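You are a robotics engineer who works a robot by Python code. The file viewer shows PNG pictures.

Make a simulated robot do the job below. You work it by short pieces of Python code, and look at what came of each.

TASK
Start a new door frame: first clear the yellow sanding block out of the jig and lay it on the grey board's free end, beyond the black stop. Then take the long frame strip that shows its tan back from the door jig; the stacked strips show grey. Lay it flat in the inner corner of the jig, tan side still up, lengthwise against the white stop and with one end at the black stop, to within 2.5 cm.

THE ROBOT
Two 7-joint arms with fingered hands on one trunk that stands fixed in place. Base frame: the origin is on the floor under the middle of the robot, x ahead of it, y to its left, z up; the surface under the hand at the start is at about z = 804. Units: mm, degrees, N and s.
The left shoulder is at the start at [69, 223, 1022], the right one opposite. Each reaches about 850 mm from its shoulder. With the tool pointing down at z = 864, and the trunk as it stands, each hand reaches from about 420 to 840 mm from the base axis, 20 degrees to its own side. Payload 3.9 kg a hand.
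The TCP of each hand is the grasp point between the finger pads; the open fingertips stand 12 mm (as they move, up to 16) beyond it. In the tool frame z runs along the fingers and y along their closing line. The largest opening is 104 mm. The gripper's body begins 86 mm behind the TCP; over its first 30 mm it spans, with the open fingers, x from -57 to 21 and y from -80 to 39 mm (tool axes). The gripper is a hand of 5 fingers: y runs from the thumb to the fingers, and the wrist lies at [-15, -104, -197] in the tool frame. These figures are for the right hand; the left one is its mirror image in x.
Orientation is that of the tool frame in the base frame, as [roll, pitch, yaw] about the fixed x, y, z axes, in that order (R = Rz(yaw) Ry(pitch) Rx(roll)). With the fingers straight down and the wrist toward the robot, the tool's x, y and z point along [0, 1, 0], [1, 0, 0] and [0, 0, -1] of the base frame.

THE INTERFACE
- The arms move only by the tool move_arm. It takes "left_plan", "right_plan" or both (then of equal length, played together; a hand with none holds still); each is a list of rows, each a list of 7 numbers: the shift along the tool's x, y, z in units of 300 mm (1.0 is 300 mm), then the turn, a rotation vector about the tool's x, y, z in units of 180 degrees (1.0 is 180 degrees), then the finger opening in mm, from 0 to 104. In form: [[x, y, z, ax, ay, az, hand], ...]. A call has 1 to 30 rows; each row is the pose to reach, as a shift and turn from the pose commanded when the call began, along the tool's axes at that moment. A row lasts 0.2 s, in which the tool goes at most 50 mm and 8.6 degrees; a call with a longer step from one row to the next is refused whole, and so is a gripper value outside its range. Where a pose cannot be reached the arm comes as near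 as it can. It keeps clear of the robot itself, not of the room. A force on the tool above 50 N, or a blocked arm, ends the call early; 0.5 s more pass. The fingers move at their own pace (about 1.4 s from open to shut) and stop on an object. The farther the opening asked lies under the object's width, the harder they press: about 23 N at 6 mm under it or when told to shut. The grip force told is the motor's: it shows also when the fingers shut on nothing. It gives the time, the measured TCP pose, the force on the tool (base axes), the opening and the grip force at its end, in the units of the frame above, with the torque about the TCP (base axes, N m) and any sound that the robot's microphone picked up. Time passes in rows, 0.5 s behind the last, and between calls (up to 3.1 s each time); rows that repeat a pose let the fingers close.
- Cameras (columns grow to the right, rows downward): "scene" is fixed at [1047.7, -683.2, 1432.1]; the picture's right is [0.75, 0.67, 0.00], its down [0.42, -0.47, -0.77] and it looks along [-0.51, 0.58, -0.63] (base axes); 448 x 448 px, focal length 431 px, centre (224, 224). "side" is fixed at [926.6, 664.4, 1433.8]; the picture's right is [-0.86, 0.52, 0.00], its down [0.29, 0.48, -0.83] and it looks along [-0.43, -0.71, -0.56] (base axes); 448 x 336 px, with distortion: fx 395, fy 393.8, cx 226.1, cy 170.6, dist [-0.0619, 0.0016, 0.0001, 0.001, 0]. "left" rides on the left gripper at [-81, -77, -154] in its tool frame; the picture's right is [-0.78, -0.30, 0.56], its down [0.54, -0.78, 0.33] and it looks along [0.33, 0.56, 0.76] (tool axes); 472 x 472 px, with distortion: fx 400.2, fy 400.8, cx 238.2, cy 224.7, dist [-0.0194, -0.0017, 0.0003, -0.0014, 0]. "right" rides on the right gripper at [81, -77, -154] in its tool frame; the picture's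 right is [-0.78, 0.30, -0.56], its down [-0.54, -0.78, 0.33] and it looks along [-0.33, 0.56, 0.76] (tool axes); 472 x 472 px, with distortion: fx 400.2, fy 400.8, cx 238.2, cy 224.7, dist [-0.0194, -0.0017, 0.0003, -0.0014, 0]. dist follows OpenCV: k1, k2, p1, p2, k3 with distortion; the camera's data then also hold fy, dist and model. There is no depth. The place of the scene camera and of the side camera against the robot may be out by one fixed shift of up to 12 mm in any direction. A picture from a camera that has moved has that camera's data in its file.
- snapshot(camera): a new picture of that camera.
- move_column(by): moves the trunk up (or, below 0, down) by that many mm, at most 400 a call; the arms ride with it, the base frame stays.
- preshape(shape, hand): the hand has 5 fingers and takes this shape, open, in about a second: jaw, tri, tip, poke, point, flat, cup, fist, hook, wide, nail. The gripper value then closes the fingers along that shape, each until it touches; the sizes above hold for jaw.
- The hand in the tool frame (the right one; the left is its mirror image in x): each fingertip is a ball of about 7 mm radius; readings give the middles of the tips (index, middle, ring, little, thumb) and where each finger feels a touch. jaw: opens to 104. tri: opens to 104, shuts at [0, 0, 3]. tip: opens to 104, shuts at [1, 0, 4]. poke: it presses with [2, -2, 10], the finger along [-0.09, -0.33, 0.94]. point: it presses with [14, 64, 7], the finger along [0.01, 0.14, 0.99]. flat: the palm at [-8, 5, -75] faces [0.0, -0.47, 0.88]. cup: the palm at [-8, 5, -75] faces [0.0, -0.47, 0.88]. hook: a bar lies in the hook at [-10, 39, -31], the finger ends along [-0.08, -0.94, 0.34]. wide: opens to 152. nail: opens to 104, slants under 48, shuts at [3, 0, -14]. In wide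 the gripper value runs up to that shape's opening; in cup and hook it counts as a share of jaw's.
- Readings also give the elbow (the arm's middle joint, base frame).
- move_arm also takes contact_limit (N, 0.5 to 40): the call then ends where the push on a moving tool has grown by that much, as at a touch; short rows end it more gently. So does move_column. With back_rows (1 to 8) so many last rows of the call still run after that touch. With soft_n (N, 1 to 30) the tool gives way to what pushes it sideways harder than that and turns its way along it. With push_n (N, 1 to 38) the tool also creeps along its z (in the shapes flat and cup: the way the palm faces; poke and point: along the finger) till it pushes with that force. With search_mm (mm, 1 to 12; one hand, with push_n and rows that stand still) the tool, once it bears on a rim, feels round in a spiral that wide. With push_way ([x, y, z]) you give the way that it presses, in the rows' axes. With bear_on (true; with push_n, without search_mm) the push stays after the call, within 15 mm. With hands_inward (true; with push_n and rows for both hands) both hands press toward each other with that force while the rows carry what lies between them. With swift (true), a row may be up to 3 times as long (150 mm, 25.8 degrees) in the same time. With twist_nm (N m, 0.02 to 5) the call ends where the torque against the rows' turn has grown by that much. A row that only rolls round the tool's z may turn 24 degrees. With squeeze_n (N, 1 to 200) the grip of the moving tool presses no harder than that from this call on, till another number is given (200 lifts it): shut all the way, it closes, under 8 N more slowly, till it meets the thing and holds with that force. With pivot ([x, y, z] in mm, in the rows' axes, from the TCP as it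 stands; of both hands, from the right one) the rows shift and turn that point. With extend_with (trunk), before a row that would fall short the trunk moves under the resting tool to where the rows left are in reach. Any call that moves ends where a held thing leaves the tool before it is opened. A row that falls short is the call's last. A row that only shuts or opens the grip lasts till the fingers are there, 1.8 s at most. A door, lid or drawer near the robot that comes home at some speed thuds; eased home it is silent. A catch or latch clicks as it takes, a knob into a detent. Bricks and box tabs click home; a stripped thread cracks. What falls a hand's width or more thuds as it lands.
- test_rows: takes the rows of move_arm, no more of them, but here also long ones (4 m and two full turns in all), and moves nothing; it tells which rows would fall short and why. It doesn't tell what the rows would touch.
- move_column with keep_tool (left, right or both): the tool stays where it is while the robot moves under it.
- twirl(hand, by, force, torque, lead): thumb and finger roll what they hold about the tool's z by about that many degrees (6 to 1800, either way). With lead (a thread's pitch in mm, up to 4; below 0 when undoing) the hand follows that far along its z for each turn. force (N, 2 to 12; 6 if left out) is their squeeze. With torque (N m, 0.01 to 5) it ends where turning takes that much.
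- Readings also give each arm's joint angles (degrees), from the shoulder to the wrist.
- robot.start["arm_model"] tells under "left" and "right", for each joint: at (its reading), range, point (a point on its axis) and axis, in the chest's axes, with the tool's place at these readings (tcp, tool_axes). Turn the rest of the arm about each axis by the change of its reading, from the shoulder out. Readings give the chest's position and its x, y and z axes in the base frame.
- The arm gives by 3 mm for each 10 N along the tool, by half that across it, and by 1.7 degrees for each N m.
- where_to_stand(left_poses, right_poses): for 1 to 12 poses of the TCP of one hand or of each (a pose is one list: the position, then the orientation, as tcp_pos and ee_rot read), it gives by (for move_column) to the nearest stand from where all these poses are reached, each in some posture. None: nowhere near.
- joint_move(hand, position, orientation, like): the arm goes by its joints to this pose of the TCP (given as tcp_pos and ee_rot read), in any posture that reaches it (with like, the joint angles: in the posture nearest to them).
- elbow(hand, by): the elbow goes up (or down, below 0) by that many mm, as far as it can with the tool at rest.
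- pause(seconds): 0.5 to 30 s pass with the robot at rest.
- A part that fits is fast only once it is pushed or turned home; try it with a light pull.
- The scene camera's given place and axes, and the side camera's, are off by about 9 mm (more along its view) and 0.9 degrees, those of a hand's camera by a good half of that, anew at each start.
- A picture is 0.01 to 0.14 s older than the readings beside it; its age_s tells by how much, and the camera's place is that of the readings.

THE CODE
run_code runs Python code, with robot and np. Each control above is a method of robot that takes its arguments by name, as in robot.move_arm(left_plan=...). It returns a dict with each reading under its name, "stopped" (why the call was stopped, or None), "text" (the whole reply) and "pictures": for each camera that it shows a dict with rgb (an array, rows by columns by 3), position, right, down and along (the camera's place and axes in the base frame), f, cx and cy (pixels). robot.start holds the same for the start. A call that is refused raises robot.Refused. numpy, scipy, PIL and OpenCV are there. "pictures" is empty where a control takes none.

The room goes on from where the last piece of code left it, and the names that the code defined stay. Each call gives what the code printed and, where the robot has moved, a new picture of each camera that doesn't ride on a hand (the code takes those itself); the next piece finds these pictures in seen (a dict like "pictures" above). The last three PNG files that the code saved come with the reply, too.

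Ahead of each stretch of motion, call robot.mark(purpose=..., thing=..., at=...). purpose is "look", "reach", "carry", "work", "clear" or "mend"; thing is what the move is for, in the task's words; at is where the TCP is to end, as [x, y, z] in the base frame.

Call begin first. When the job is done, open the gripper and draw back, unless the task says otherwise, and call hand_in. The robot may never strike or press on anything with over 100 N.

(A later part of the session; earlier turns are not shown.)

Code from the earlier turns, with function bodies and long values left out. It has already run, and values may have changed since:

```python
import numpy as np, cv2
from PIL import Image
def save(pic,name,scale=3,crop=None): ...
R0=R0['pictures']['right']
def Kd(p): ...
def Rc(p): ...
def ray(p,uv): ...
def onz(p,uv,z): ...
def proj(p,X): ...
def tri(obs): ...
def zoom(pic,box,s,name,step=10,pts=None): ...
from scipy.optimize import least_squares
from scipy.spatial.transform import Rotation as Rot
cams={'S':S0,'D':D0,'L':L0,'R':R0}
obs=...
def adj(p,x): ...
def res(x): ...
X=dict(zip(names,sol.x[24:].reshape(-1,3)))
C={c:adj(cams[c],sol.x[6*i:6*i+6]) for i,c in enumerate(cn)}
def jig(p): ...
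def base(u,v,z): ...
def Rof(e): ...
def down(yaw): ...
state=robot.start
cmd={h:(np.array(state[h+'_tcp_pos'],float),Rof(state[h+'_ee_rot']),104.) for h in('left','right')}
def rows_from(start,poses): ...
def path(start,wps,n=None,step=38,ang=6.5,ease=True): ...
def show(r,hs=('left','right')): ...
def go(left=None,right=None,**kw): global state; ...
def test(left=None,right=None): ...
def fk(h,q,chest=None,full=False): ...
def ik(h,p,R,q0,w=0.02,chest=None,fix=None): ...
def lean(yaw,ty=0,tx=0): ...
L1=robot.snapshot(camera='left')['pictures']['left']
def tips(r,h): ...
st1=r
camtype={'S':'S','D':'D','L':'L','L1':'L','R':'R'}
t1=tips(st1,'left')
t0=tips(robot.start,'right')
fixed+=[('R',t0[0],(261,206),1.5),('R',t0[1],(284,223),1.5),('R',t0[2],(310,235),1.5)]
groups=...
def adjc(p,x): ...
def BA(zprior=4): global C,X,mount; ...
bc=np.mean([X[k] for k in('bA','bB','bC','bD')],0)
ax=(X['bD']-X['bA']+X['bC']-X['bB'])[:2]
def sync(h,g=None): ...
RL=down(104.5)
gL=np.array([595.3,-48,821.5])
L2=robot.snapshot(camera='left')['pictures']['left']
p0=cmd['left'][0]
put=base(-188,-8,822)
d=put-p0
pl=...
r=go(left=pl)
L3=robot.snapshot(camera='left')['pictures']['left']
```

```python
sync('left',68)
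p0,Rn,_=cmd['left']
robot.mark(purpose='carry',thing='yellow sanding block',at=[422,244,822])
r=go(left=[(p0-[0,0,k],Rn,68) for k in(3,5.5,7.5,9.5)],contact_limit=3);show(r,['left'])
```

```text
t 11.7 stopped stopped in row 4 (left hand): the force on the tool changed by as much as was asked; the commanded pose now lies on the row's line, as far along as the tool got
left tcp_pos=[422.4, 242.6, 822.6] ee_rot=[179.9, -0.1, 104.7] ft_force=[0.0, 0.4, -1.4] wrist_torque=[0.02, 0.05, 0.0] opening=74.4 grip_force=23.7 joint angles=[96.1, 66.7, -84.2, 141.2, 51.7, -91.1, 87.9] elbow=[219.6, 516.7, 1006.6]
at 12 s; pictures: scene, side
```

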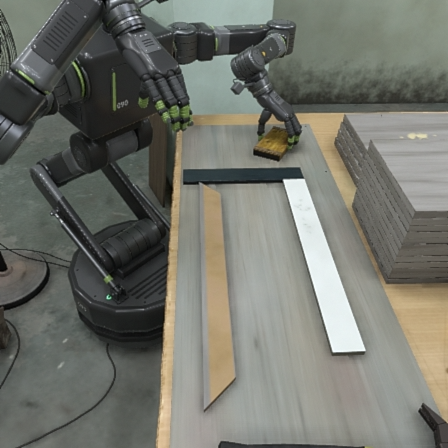

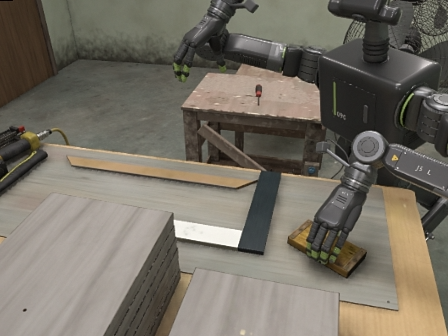

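```python
sync('left',68)
p0,Rn,_=cmd['left']
end=p0+[25,15,135]
pl=[(p0,Rn,100)]+path((p0,Rn,100),[(p0+[2,1,45],Rn,104),(end,down(98),104)],step=36)
robot.mark(purpose='clear',thing='yellow sanding block',at=[round(float(x)) for x in end])
r=go(left=pl);show(r)
L4=robot.snapshot(camera='left')['pictures']['left'];save(L4,'a.png',2)
```

```text
t 18.3 stopped None
left tcp_pos=[448.6, 257.3, 961.1] ee_rot=[179.9, -0.1, 97.5] ft_force=[-0.6, -0.4, -0.5] wrist_torque=[0.0, -0.02, -0.01] opening=101.5 grip_force=0.1 joint angles=[113.1, 66.1, -72.0, 129.1, 76.3, -95.8, 67.1] elbow=[215.4, 516.5, 1056.4]
right tcp_pos=[469.9, -199.9, 1078.1] ee_rot=[-180.0, -0.2, 90.0] ft_force=[-0.4, -0.2, -0.6] wrist_torque=[-0.03, 0.0, 0.01] opening=103.6 grip_force=0.0 joint angles=[112.5, 43.6, -50.3, 110.7, -101.7, 115.3, -122.2] elbow=[311.3, -438.2, 1077.4]
at 18 s; pictures: scene, side, a.png
```

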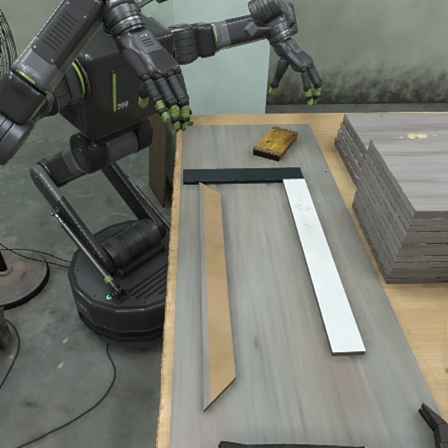

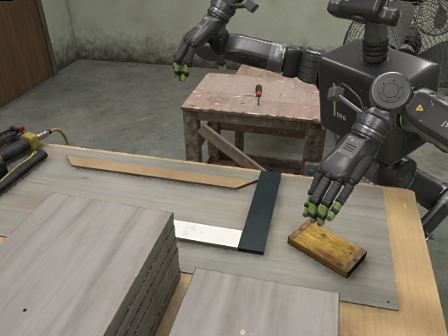

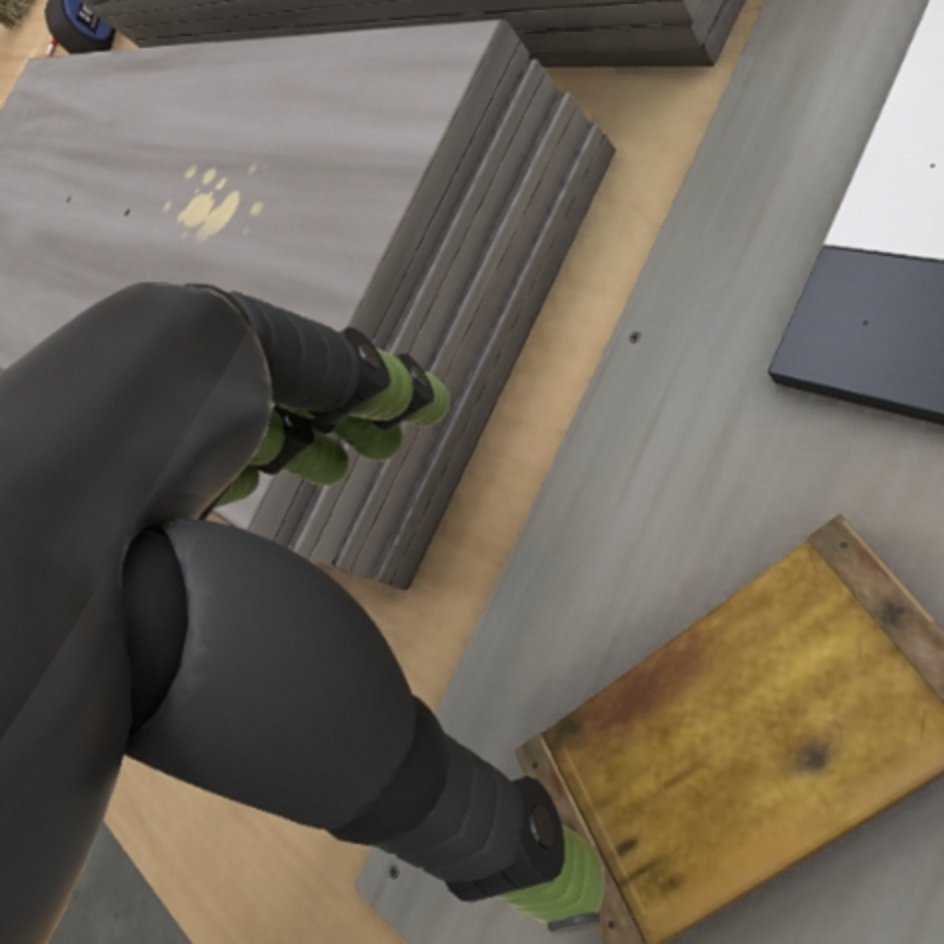

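```python
cams.update(L2=L2,L3=L3,L4=L4);camtype.update(L2='L',L3='L',L4='L')
for k,uv in dict(n1=(317.2,168.2),n2=(196.2,435.7),ko=(384.2,186.2),wo=(411.7,122.7),bc=(178.2,443.2)).items():obs[k]['L4']=uv
obs['n1']['L3']=(242.2,54.2);obs['ko']['L3']=(308.8,64.2);obs['wn']['L2']=(220.7,70.2)
BA(20)
O=X['wi'][:2].copy();U=(X['wei']-X['wi'])[:2];U/=np.linalg.norm(U);V=np.array([U[1],-U[0]])
zs=X['s1'][2]
for nm,uv in dict(t1=(198.5,181),t2=(203.5,409.5),s1=(220.3,193.3),s2=(235.3,376.5)).items():
    p=onz(C['S'],uv,zs);print(nm,p.round(1),jig(p).round(1))
for uv in [(0,262),(100,241.5),(240,213.5),(0,316),(100,289.5),(279,240)]:
    print(uv,jig(onz(C['R'],uv,zs)).round(1))
syaw=np.degrees(np.arctan2(U[1],U[0]))+180;print(syaw)
qR=np.array(state['right_joint angles'])
qroll=np.array([85,45,-60,85,-95,70,160.])
for nm,p in (('hov',base(297,188,890)),('pick',base(297,188,815)),('put',base(297,28,815))):
  for j3 in(-40,-60,-80):
    q,e,a=ik('right',p,down(syaw),qroll,fix=(2,j3));print(nm,q.round(),round(e,1),round(a,1))
    if nm=='hov' and j3==-60:qh=q
for t in np.linspace(0,1,11):
    p,R,pts=fk('right',qR+(qh-qR)*t,full=True);print(round(t,1),p.round(),R.as_matrix()[:,2].round(2),R.as_matrix()[:,1].round(2),(p+R.apply([81,-77,-154])).round(),(p+R.apply([-11,59,4])).round(),(p+R.apply([0,-60,2])).round())
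```

```text
26.463946599561723 [[ 3.56  0.55  8.44 -0.5   0.01 -0.66]
 [ 1.91 -1.41  2.59  0.02  0.09  0.34]
 [ 1.09  0.11  5.35 -0.43  0.75  0.27]
 [-0.36  0.88 -2.71  0.56 -0.6   0.04]]
knot [580.9 -67.2 823.8]
bA [ 574.8 -126.3  824. ]
bB [ 651.5 -106.2  823.5]
bC [614.   36.5 823.6]
bD [536.8  19.1 824.1]
wi [546.8 107.3 814.1]
wo [584.3 146.6 813.9]
ko [543.9 186.5 813.6]
kn_o [326.6 -32.7 813.6]
kn_i [367.5 -71.2 813.5]
wei [ 907.7 -249.5  814.1]
weo [ 946.3 -210.2  814.1]
n1 [598.  232.8 801.2]
n2 [410.4 414.4 801.3]
bc [409.1 436.9 801. ]
s1 [468.1 -41.8 810.5]
s2 [ 817.6 -388.5  810.5]
sm [629.9  64.3 814.2]
wn [746.  -51.8 814.1]
sm2 [661.6  50.4 814.2]
bn1 [ 641.4 -103.   823.8]
bn2 [ 584.8 -117.8  823.8]
t1 [392.3 -40.4 810.5] [ -6.  213.6]
t2 [ 818.1 -460.3  810.5] [591.9 213. ]
s1 [468.9 -42.2 810.5] [ 49.7 161. ]
s2 [ 817.7 -388.5  810.5] [541.2 162.1]
(0, 262) [105.9 163.3]
(100, 241.5) [203.1 162.8]
(240, 213.5) [404.4 162.8]
(0, 316) [ 95.3 212.9]
(100, 289.5) [188.3 213.7]
(279, 240) [456.7 213.6]
135.33491122909732
hov [  81.   39.  -40.   80. -104.   85.  164.] 0.0 0.0
hov [ 91.  46. -60.  80. -92.  75. 165.] 0.0 0.0
hov [104.  49. -80.  80. -82.  65. 165.] 0.0 0.0
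pick [  72.   40.  -40.   82. -107.   78.  161.] 0.0 0.0
pick [ 83.  47. -60.  82. -96.  67. 163.] 0.0 0.0
pick [ 95.  50. -80.  82. -85.  58. 164.] 0.0 0.0
put [  87.   11.  -40.   40. -119.   72.  150.] 0.0 0.0
put [  92.   15.  -60.   40. -101.   66.  152.] 0.0 0.0
put [ 98.  17. -80.  40. -83.  59. 152.] 0.0 0.0
0.0 [ 470. -201. 1078.] [-0. -0. -1.] [ 1.  0. -0.] [ 393. -120. 1232.] [ 529. -212. 1074.] [ 410. -201. 1076.]
0.1 [ 495. -179. 1072.] [ 0.01  0.36 -0.93] [ 0.92 -0.38 -0.13] [ 455. -136. 1253.] [ 545. -210. 1057.] [ 440. -156. 1078.]
0.2 [ 527. -168. 1069.] [ 0.15  0.62 -0.77] [ 0.68 -0.63 -0.38] [ 510. -177. 1259.] [ 559. -208. 1038.] [ 486. -129. 1090.]
0.3 [ 560. -169. 1064.] [ 0.38  0.73 -0.57] [ 0.32 -0.69 -0.65] [ 547. -233. 1243.] [ 571. -206. 1018.] [ 542. -127. 1102.]
0.4 [ 591. -182. 1053.] [ 0.63  0.65 -0.42] [-0.06 -0.5  -0.86] [ 561. -289. 1207.] [ 582. -203.  997.] [ 596. -150. 1104.]
0.5 [ 615. -201. 1033.] [ 0.82  0.44 -0.37] [-0.35 -0.14 -0.93] [ 552. -330. 1158.] [ 592. -198.  977.] [ 637. -192. 1088.]
0.6 [ 628. -222. 1005.] [ 0.89  0.15 -0.44] [-0.46  0.31 -0.83] [ 527. -345. 1108.] [ 605. -192.  958.] [ 658. -240. 1054.]
0.7 [ 632. -238.  973.] [ 0.8 -0.1 -0.6] [-0.36  0.71 -0.6 ] [ 498. -334. 1068.] [ 619. -189.  941.] [ 656. -281. 1008.]
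0.8 [ 629. -245.  940.] [ 0.57 -0.23 -0.79] [-0.07  0.94 -0.33] [ 481. -302. 1045.] [ 637. -188.  924.] [ 635. -302.  958.]
0.9 [ 625. -243.  912.] [ 0.27 -0.2  -0.94] [ 0.33  0.94 -0.1 ] [ 485. -263. 1039.] [ 656. -192.  906.] [ 606. -300.  916.]
1.0 [ 626. -235.  890.] [ 0.  0. -1.] [0.7  0.71 0.  ] [ 514. -233. 1044.] [ 675. -201.  886.] [ 584. -278.  888.]
at 18 s; pictures: none, as the robot has not moved
```

```python
hovR=base(294,188,885);print(hovR)
qh,e,a=ik('right',hovR,down(syaw),qroll,fix=(2,-60));print(qh.round(),e,a)
robot.mark(purpose='reach',thing='long frame strip with the tan back',at=[round(float(x)) for x in base(294,188,813)])
try:
    r=robot.joint_move(hand='right',position=[float(x) for x in hovR],orientation=[180,0,float(syaw)],like=[float(x) for x in qh]);state=r
    print(r['text'])
    R2=robot.snapshot(camera='right')['pictures']['right']
    zoom(R2,(0,0,472,472),3,'a.png',step=20,pts=proj(adjc(R2,mount['R']),[base(u,v,zs) for u in range(100,600,50) for v in(162.5,213.3)]+list(tips(r,'right'))))
except robot.Refused as ex:print('refused',ex)
```

```text
[ 623.72004877 -233.12392447  885.        ]
[ 91.  46. -60.  81. -93.  74. 166.] 0.0005979211946278002 0.00015726563341326714
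t: 25.1
left_tcp_pos: [448.5, 257.2, 960.8]
left_ee_rot: [179.9, -0.1, 97.6]
left_ft_force: [-1.2, 0.1, 1.0]
left_wrist_torque: [0.01, 0.0, 0.04]
left_opening: 101.5
left_grip_force: 0.0
left_shape: jaw
left_fingertips: [[-5.8, 57.7, 2.5], [11.4, 59.0, 4.5], [27.7, 58.8, -0.3], [43.1, 57.2, -18.5], [-0.1, -59.9, 2.1]]
left_joint angles: [112.9, 66.2, -72.1, 129.2, 76.1, -95.7, 67.2]
left_elbow: [216.6, 515.8, 1051.8]
right_tcp_pos: [623.5, -233.6, 885.9]
right_ee_rot: [-180.0, -0.1, 135.5]
right_ft_force: [-0.3, 0.7, 0.0]
right_wrist_torque: [0.01, 0.01, 0.04]
right_opening: 103.5
right_grip_force: 0.0
right_shape: jaw
right_fingertips: [[6.0, 58.3, 3.5], [-11.4, 58.5, 4.4], [-28.4, 58.6, 0.8], [-42.5, 56.5, -19.1], [0.5, -60.0, 1.6]]
right_joint angles: [89.6, 45.6, -58.2, 81.2, -93.7, 75.2, 165.8]
right_elbow: [308.1, -445.6, 976.7]
trunk travel left (down, up): [-150.0, 241.0]
chest position: [31.1, -1.3, 1029.0]
chest axes: [[0.9782, 0.0002, -0.2078], [0.0, 1.0, 0.0008], [0.2078, -0.0008, 0.9782]]
at 25 s; pictures: scene, side, a.png
```

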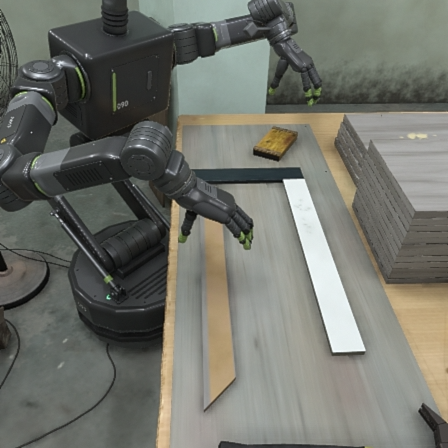

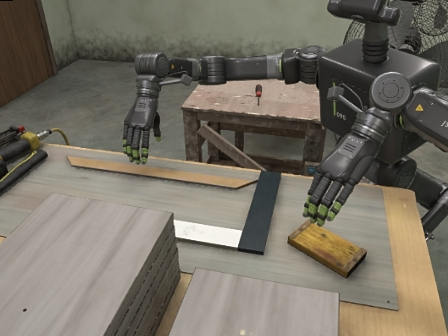

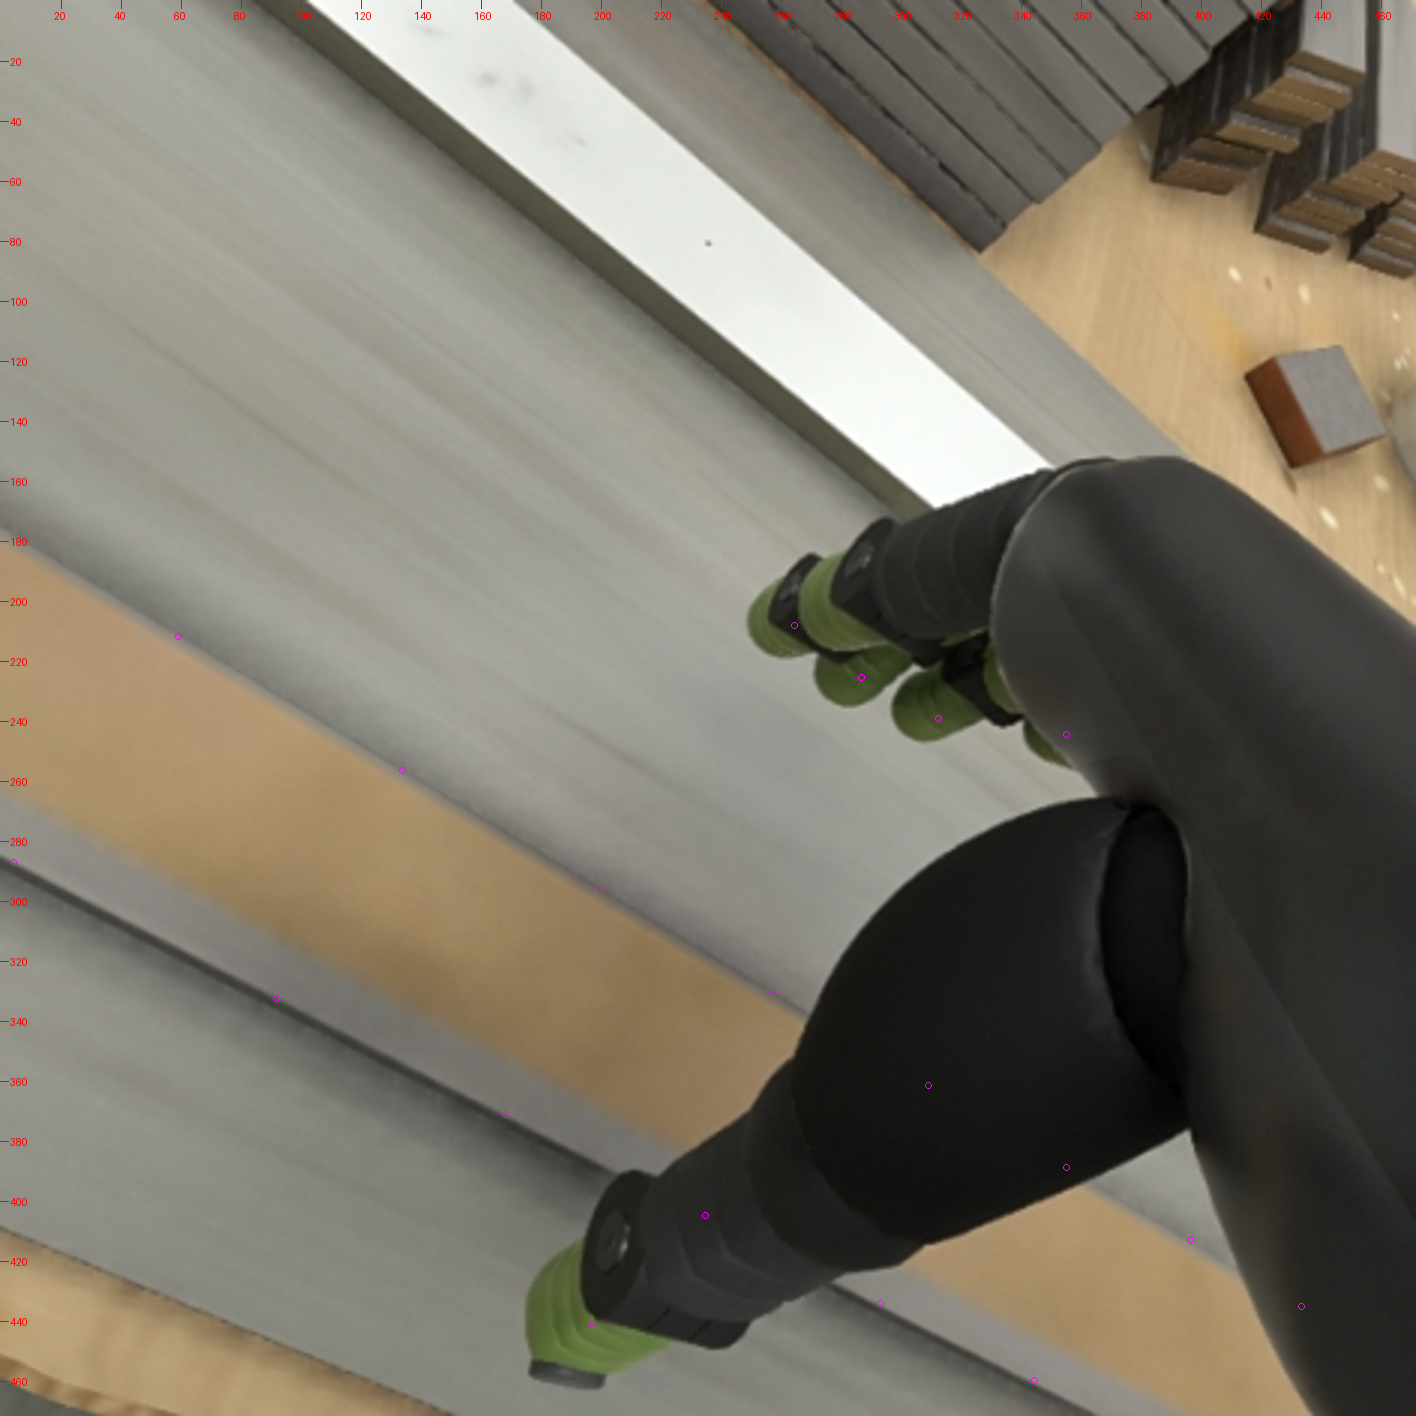

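```python
sync('right',104)
RR=down(syaw)
g=base(294,188,821)
robot.mark(purpose='reach',thing='long frame strip with the tan back',at=[round(float(x)) for x in base(294,188,813)])
pl=path(cmd['right'],[(g,RR,72)],n=5)
pl=[(p,R,o) for (p,R,_),o in zip(pl,(90,78,72,72,72))]
r=go(right=pl);show(r,['right'])
sync('right',72);p0=cmd['right'][0]
r=go(right=[(np.r_[g[:2],p0[2]-k],RR,72) for k in(3,5,7,9,11,13)],contact_limit=3);print(r['text'])
R3=robot.snapshot(camera='right')['pictures']['right'];save(R3,'a.png',3)
```

```text
t 26.7 stopped None
right tcp_pos=[622.7, -232.6, 820.2] ee_rot=[-179.8, -0.1, 135.0] ft_force=[0.4, -0.4, -0.6] wrist_torque=[0.04, -0.01, 0.02] opening=72.5 grip_force=0.1 joint angles=[82.9, 46.8, -60.6, 82.5, -95.8, 67.4, 164.8] elbow=[295.1, -451.6, 956.8]
t: 28.2
left_tcp_pos: [448.4, 257.2, 960.8]
left_ee_rot: [179.9, -0.1, 97.6]
left_ft_force: [0.1, -0.3, 0.1]
left_wrist_torque: [-0.06, -0.06, 0.0]
left_opening: 101.5
left_grip_force: 0.0
left_shape: jaw
left_fingertips: [[-5.8, 57.7, 2.5], [11.4, 59.0, 4.5], [27.7, 58.8, -0.3], [43.1, 57.2, -18.5], [-0.1, -59.9, 2.1]]
left_joint angles: [112.6, 66.2, -72.3, 129.3, 75.8, -95.5, 67.3]
left_elbow: [214.8, 513.9, 1056.7]
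right_tcp_pos: [623.7, -232.3, 815.7]
right_ee_rot: [179.5, -0.1, 135.6]
right_ft_force: [-0.6, 0.3, 0.8]
right_wrist_torque: [0.0, -0.04, 0.0]
right_opening: 73.4
right_grip_force: 0.0
right_shape: jaw
right_fingertips: [[6.4, 43.1, 3.7], [-10.4, 43.1, 4.3], [-27.2, 43.5, -0.1], [-42.4, 44.7, -14.1], [0.4, -43.4, 3.2]]
right_touch: [-, [-6.8, 43.2, 12.6], -, -, -]
right_joint angles: [82.2, 46.8, -60.4, 82.2, -95.5, 66.6, 163.8]
right_elbow: [293.1, -447.4, 952.4]
right joints allow a turn about the tool's z of: [0.0, -70.0]
trunk travel left (down, up): [-151.0, 241.0]
chest position: [29.4, -1.5, 1030.3]
chest axes: [[0.9787, 0.0001, -0.2055], [0.0, 1.0, 0.0009], [0.2055, -0.0009, 0.9787]]
stopped in row 5 (right hand): the force on the tool changed by as much as was asked; the commanded pose now lies on the row's line, as far along as the tool got
at 28 s; pictures: scene, side, a.png
```

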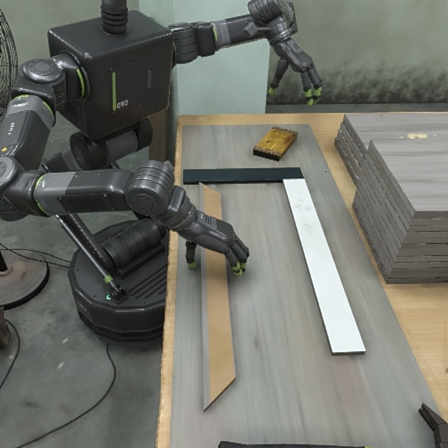

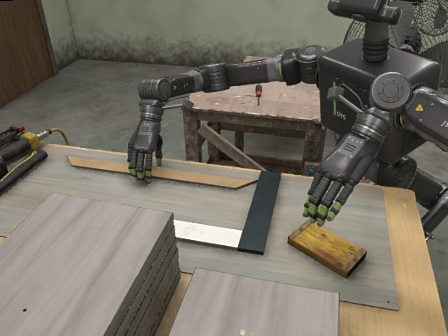

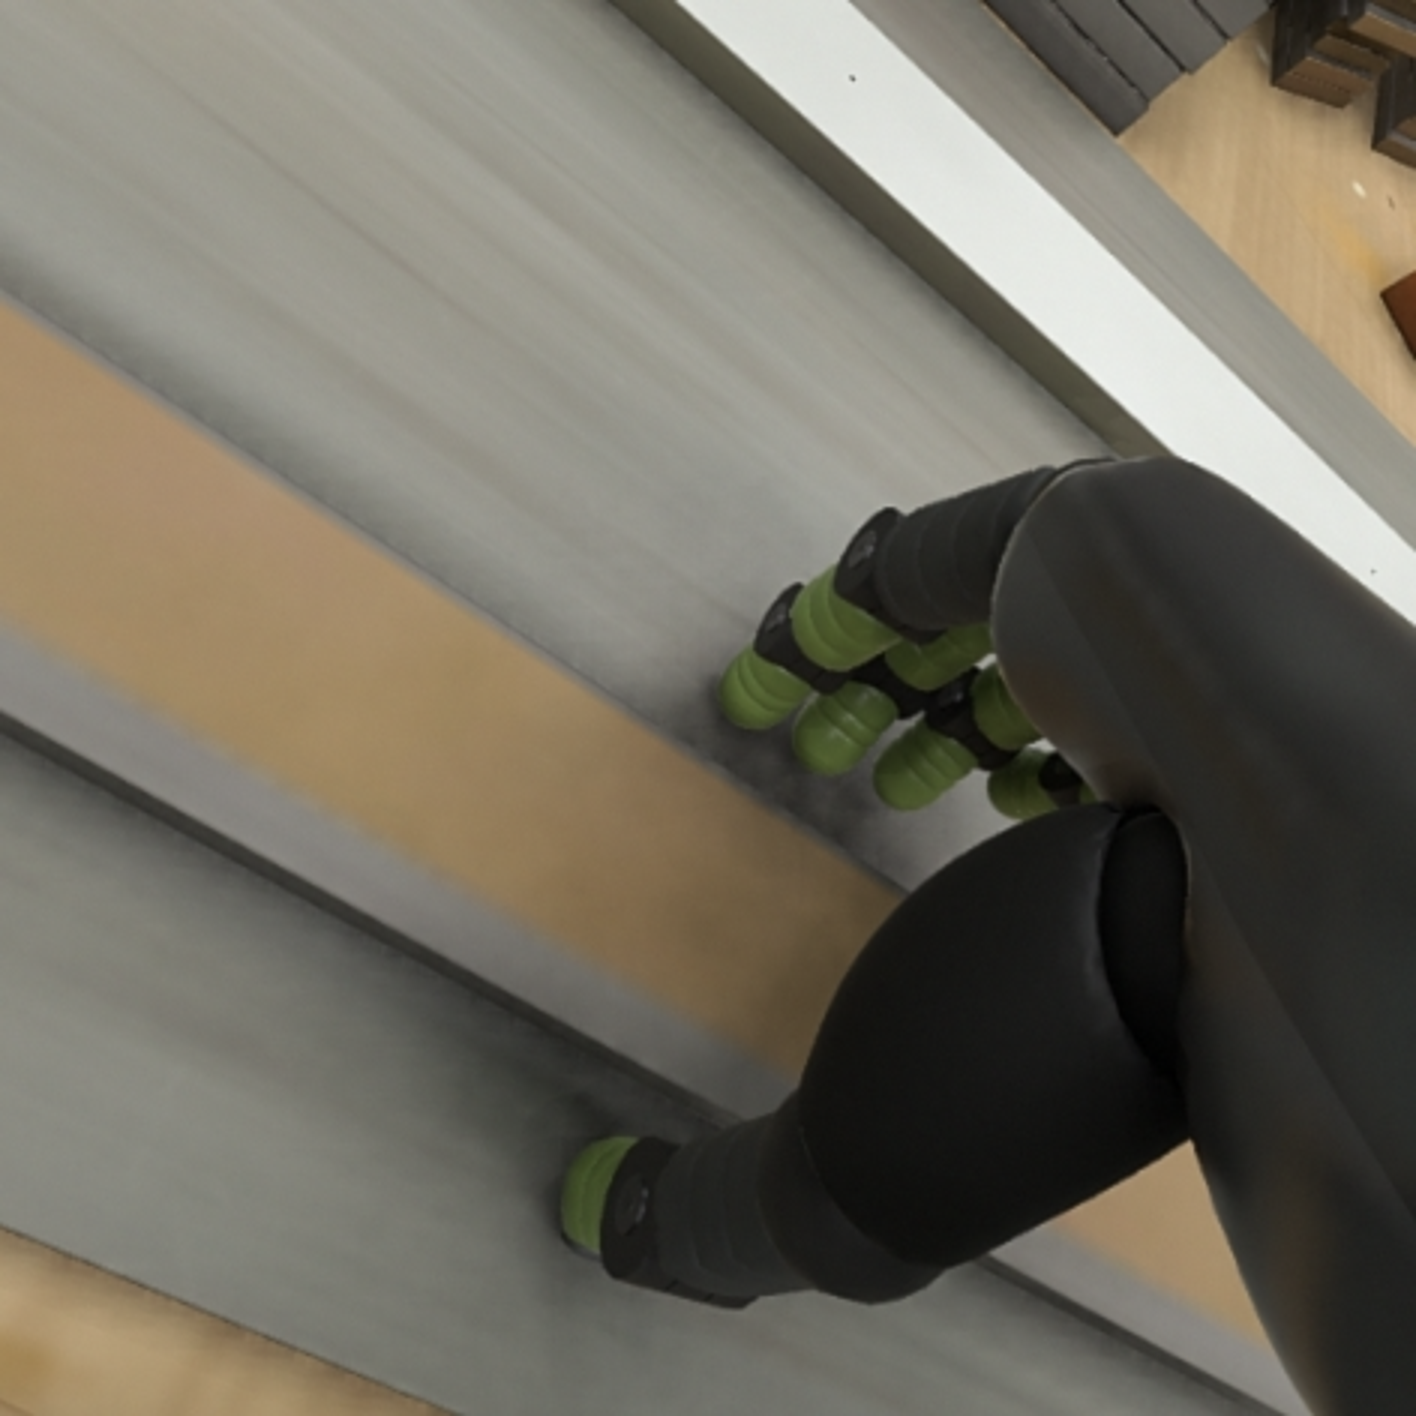

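```python
sync('right',72);p0,Rn,_=cmd['right']
robot.mark(purpose='reach',thing='long frame strip with the tan back',at=[round(float(x)) for x in p0])
r=go(right=[(p0,Rn,40)]);print(r['text'])
R4=robot.snapshot(camera='right')['pictures']['right'];save(R4,'a.png',3)
```

```text
t: 29.3
left_tcp_pos: [448.3, 257.2, 960.9]
left_ee_rot: [179.9, -0.1, 97.6]
left_ft_force: [-0.5, 0.6, -0.7]
left_mean force: [0.07, 0.15, -0.13]
left_wrist_torque: [0.0, 0.03, -0.01]
left_opening: 101.5
left_grip_force: 0.1
left_shape: jaw
left_fingertips: [[-5.8, 57.7, 2.5], [11.4, 59.0, 4.5], [27.7, 58.8, -0.3], [43.1, 57.2, -18.5], [-0.1, -59.9, 2.1]]
left_joint angles: [112.6, 66.2, -72.3, 129.3, 75.8, -95.5, 67.3]
left_elbow: [214.8, 513.9, 1056.7]
right_tcp_pos: [623.6, -232.4, 815.9]
right_ee_rot: [179.6, -0.1, 135.5]
right_ft_force: [-0.4, -0.5, 0.3]
right_mean force: [-0.15, 0.16, 0.99]
right_wrist_torque: [-0.09, -0.02, 0.07]
right_opening: 45.7
right_grip_force: 22.5
right_shape: jaw
right_fingertips: [[6.3, 28.7, 4.0], [-10.5, 28.8, 4.2], [-27.2, 28.6, -0.1], [-41.4, 27.8, -12.5], [0.1, -31.5, 3.7]]
right_touch: [[6.1, 23.8, 4.1], [-10.5, 23.8, 4.1], [-27.2, 24.2, 3.1], -, [1.0, -28.0, 4.5]]
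right_joint angles: [82.3, 46.8, -60.4, 82.2, -95.5, 66.7, 163.7]
right_elbow: [293.1, -447.4, 952.4]
right joints allow a turn about the tool's z of: [0.0, -70.0]
trunk travel left (down, up): [-151.0, 241.0]
chest position: [29.3, -1.5, 1030.4]
chest axes: [[0.9787, 0.0002, -0.2054], [0.0, 1.0, 0.0008], [0.2054, -0.0008, 0.9787]]
at 29 s; pictures: scene, side, a.png
```

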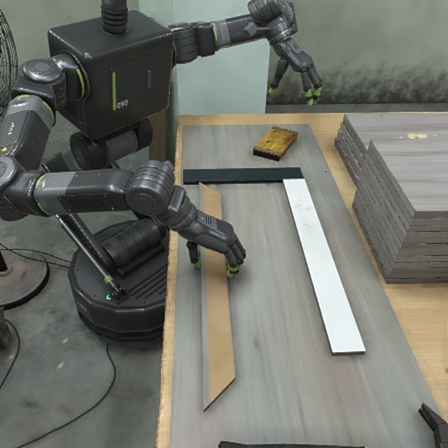

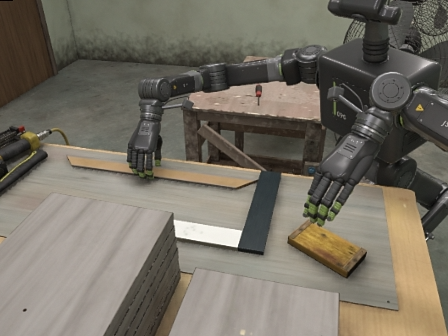

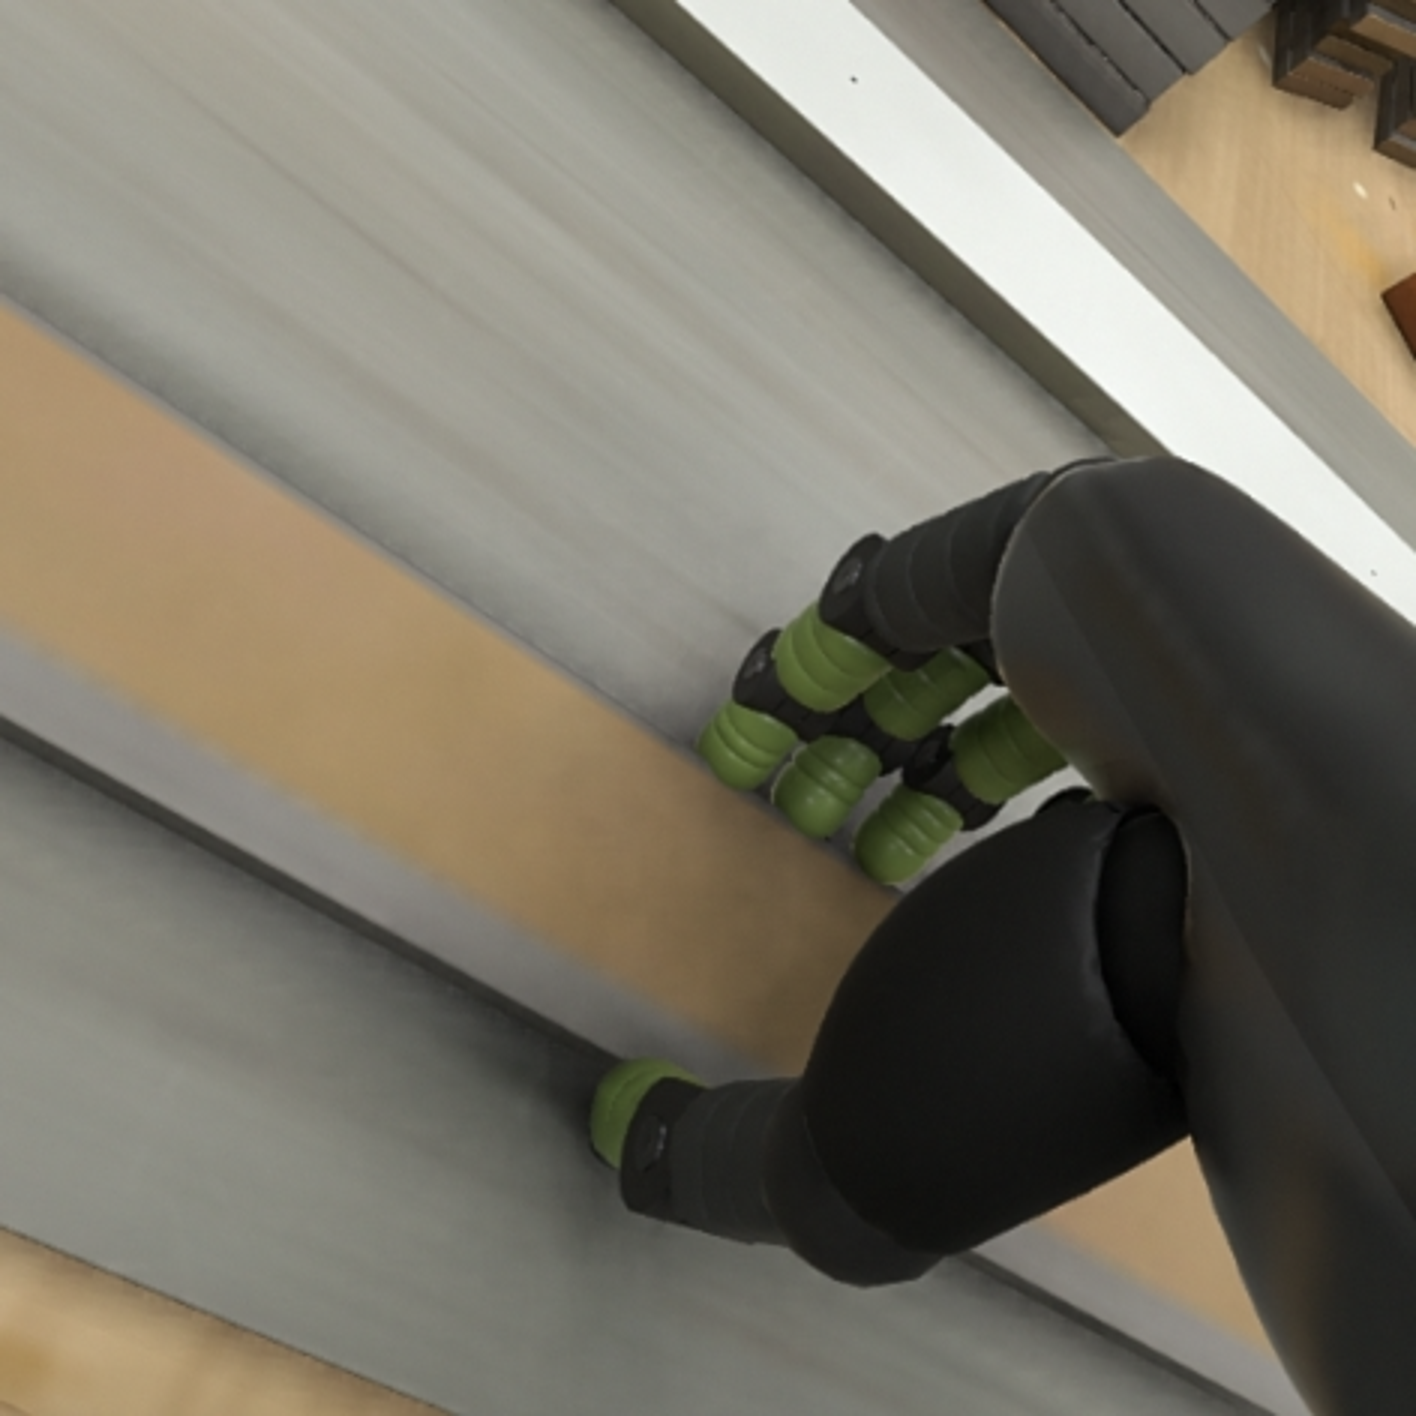

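```python
stg=state
Ss=[robot.snapshot(camera='scene')['pictures']['scene'] for _ in range(6)]
Ds=[robot.snapshot(camera='side')['pictures']['side'] for _ in range(6)]
def avg(ps):q=dict(ps[0]);q['rgb']=np.mean([p['rgb'] for p in ps],0);return q
a=zoom(avg(Ss),(180,165,235,205),14,None,step=5,pts=proj(C['S'],[base(u,213.3,z) for u in(0,10) for z in(810.5,802)]));b=zoom(avg(Ds),(228,163,273,203),14,None,step=5,pts=proj(C['D'],[base(u,213.3,z) for u in(0,10) for z in(810.5,802)]))
im=Image.new('RGB',(1410,560));im.paste(a,(0,0));im.paste(b,(780,0));im.save('a.png')
sync('right',40);p0,Rn,_=cmd['right'];print(jig(p0))
u0=jig(p0)[0]
RR=down(135.5)
plc=path(cmd['right'],[(base(u0+4,184,838),RR,40),(base(u0+6,160,850),RR,40),(base(u0+6,80,850),RR,40),(base(u0+5,54,838),RR,40),(base(u0+4,51,823),RR,40)],step=18)
print(len(plc))
Rt=RR*Rot.from_euler('x',-16,degrees=True)
th=np.array([0,-36,3.5])
pt=base(u0+3,51,816)+RR.apply(th)-Rt.apply(th)
print(robot.test_rows(right_plan=rows_from(cmd['right'],plc+[(base(u0+3,51,816),RR,56),(pt,Rt,56),(pt-np.r_[V,0]*35,Rt,56),(pt+[-40,-40,140],Rt,80)]))['text'])
```

```text
[293.40572696 187.56951436]
13
every row is in reach
right fingertips at the last pose, as now bent (base frame): [[697.0, -154.0, 969.0], [710.0, -166.0, 969.0], [719.0, -179.0, 972.0], [728.0, -191.0, 984.0], [660.0, -200.0, 953.0]]
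at 29 s; pictures: scene, side, a.png
```

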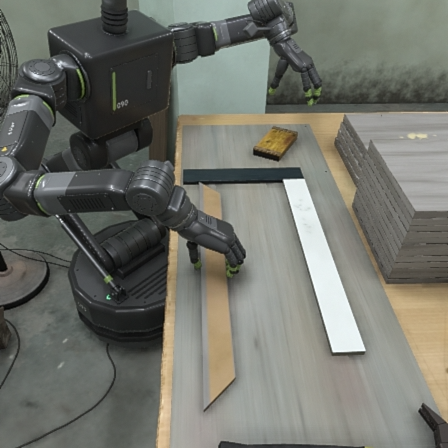

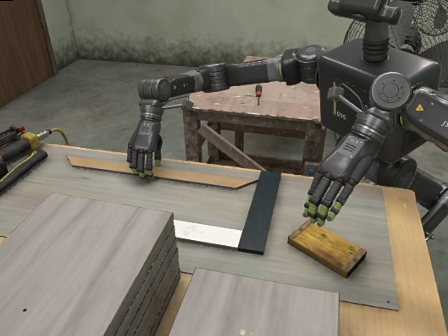

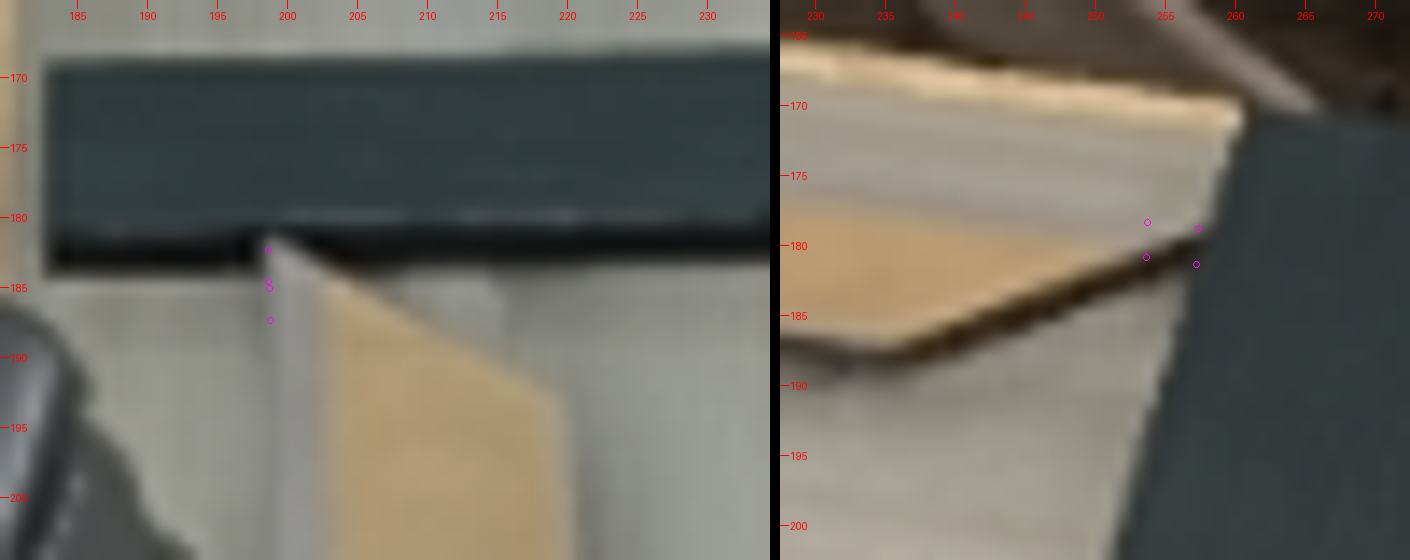

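```python
robot.mark(purpose='carry',thing='long frame strip with the tan back',at=[round(float(x)) for x in base(u0+3,51,816)])
r=go(right=plc);print(r['text']);print(jig(r['right_tcp_pos']))
R5=robot.snapshot(camera='right')['pictures']['right'];save(R5,'a.png',3)
S5=robot.snapshot(camera='scene')['pictures']['scene'];zoom(S5,(200,150,400,420),5,'b.png')
D5=robot.snapshot(camera='side')['pictures']['side'];zoom(D5,(20,140,290,260),5,'c.png')
```

```text
t: 32.4
left_tcp_pos: [448.5, 257.7, 960.8]
left_ee_rot: [179.9, 0.0, 97.6]
left_ft_force: [0.0, 0.1, -0.3]
left_wrist_torque: [0.0, 0.02, -0.05]
left_opening: 101.5
left_grip_force: 0.0
left_shape: jaw
left_fingertips: [[-5.8, 57.7, 2.5], [11.4, 59.0, 4.5], [27.7, 58.8, -0.3], [43.1, 57.2, -18.5], [-0.1, -59.9, 2.1]]
left_joint angles: [112.6, 66.2, -72.3, 129.3, 75.8, -95.4, 67.3]
left_elbow: [214.7, 513.1, 1058.6]
right_tcp_pos: [724.7, -137.9, 824.3]
right_ee_rot: [-179.8, 0.4, 135.5]
right_ft_force: [0.9, -0.1, 2.2]
right_wrist_torque: [0.05, -0.07, -0.04]
right_opening: 40.1
right_grip_force: 6.2
right_shape: jaw
right_fingertips: [[5.0, 25.9, 3.2], [-10.5, 27.5, 4.5], [-28.2, 25.3, 0.2], [-41.6, 23.7, -11.9], [-0.2, -29.4, 3.2]]
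right_touch: [[7.5, 25.9, 10.5], [-10.8, 27.4, 10.9], -, -, [0.0, -24.0, 4.1]]
right_joint angles: [91.5, 20.7, -63.0, 48.1, -98.8, 66.1, 155.5]
right_elbow: [378.3, -320.4, 974.3]
right joints allow a turn about the tool's z of: [10.0, -20.0]
trunk travel left (down, up): [-151.0, 241.0]
chest position: [29.5, -0.9, 1030.5]
chest axes: [[0.9787, 0.0, -0.2054], [0.0, 1.0, 0.0003], [0.2054, -0.0003, 0.9787]]
[298.88101183  49.28907013]
at 32 s; pictures: scene, side, a.png, b.png, c.png
```

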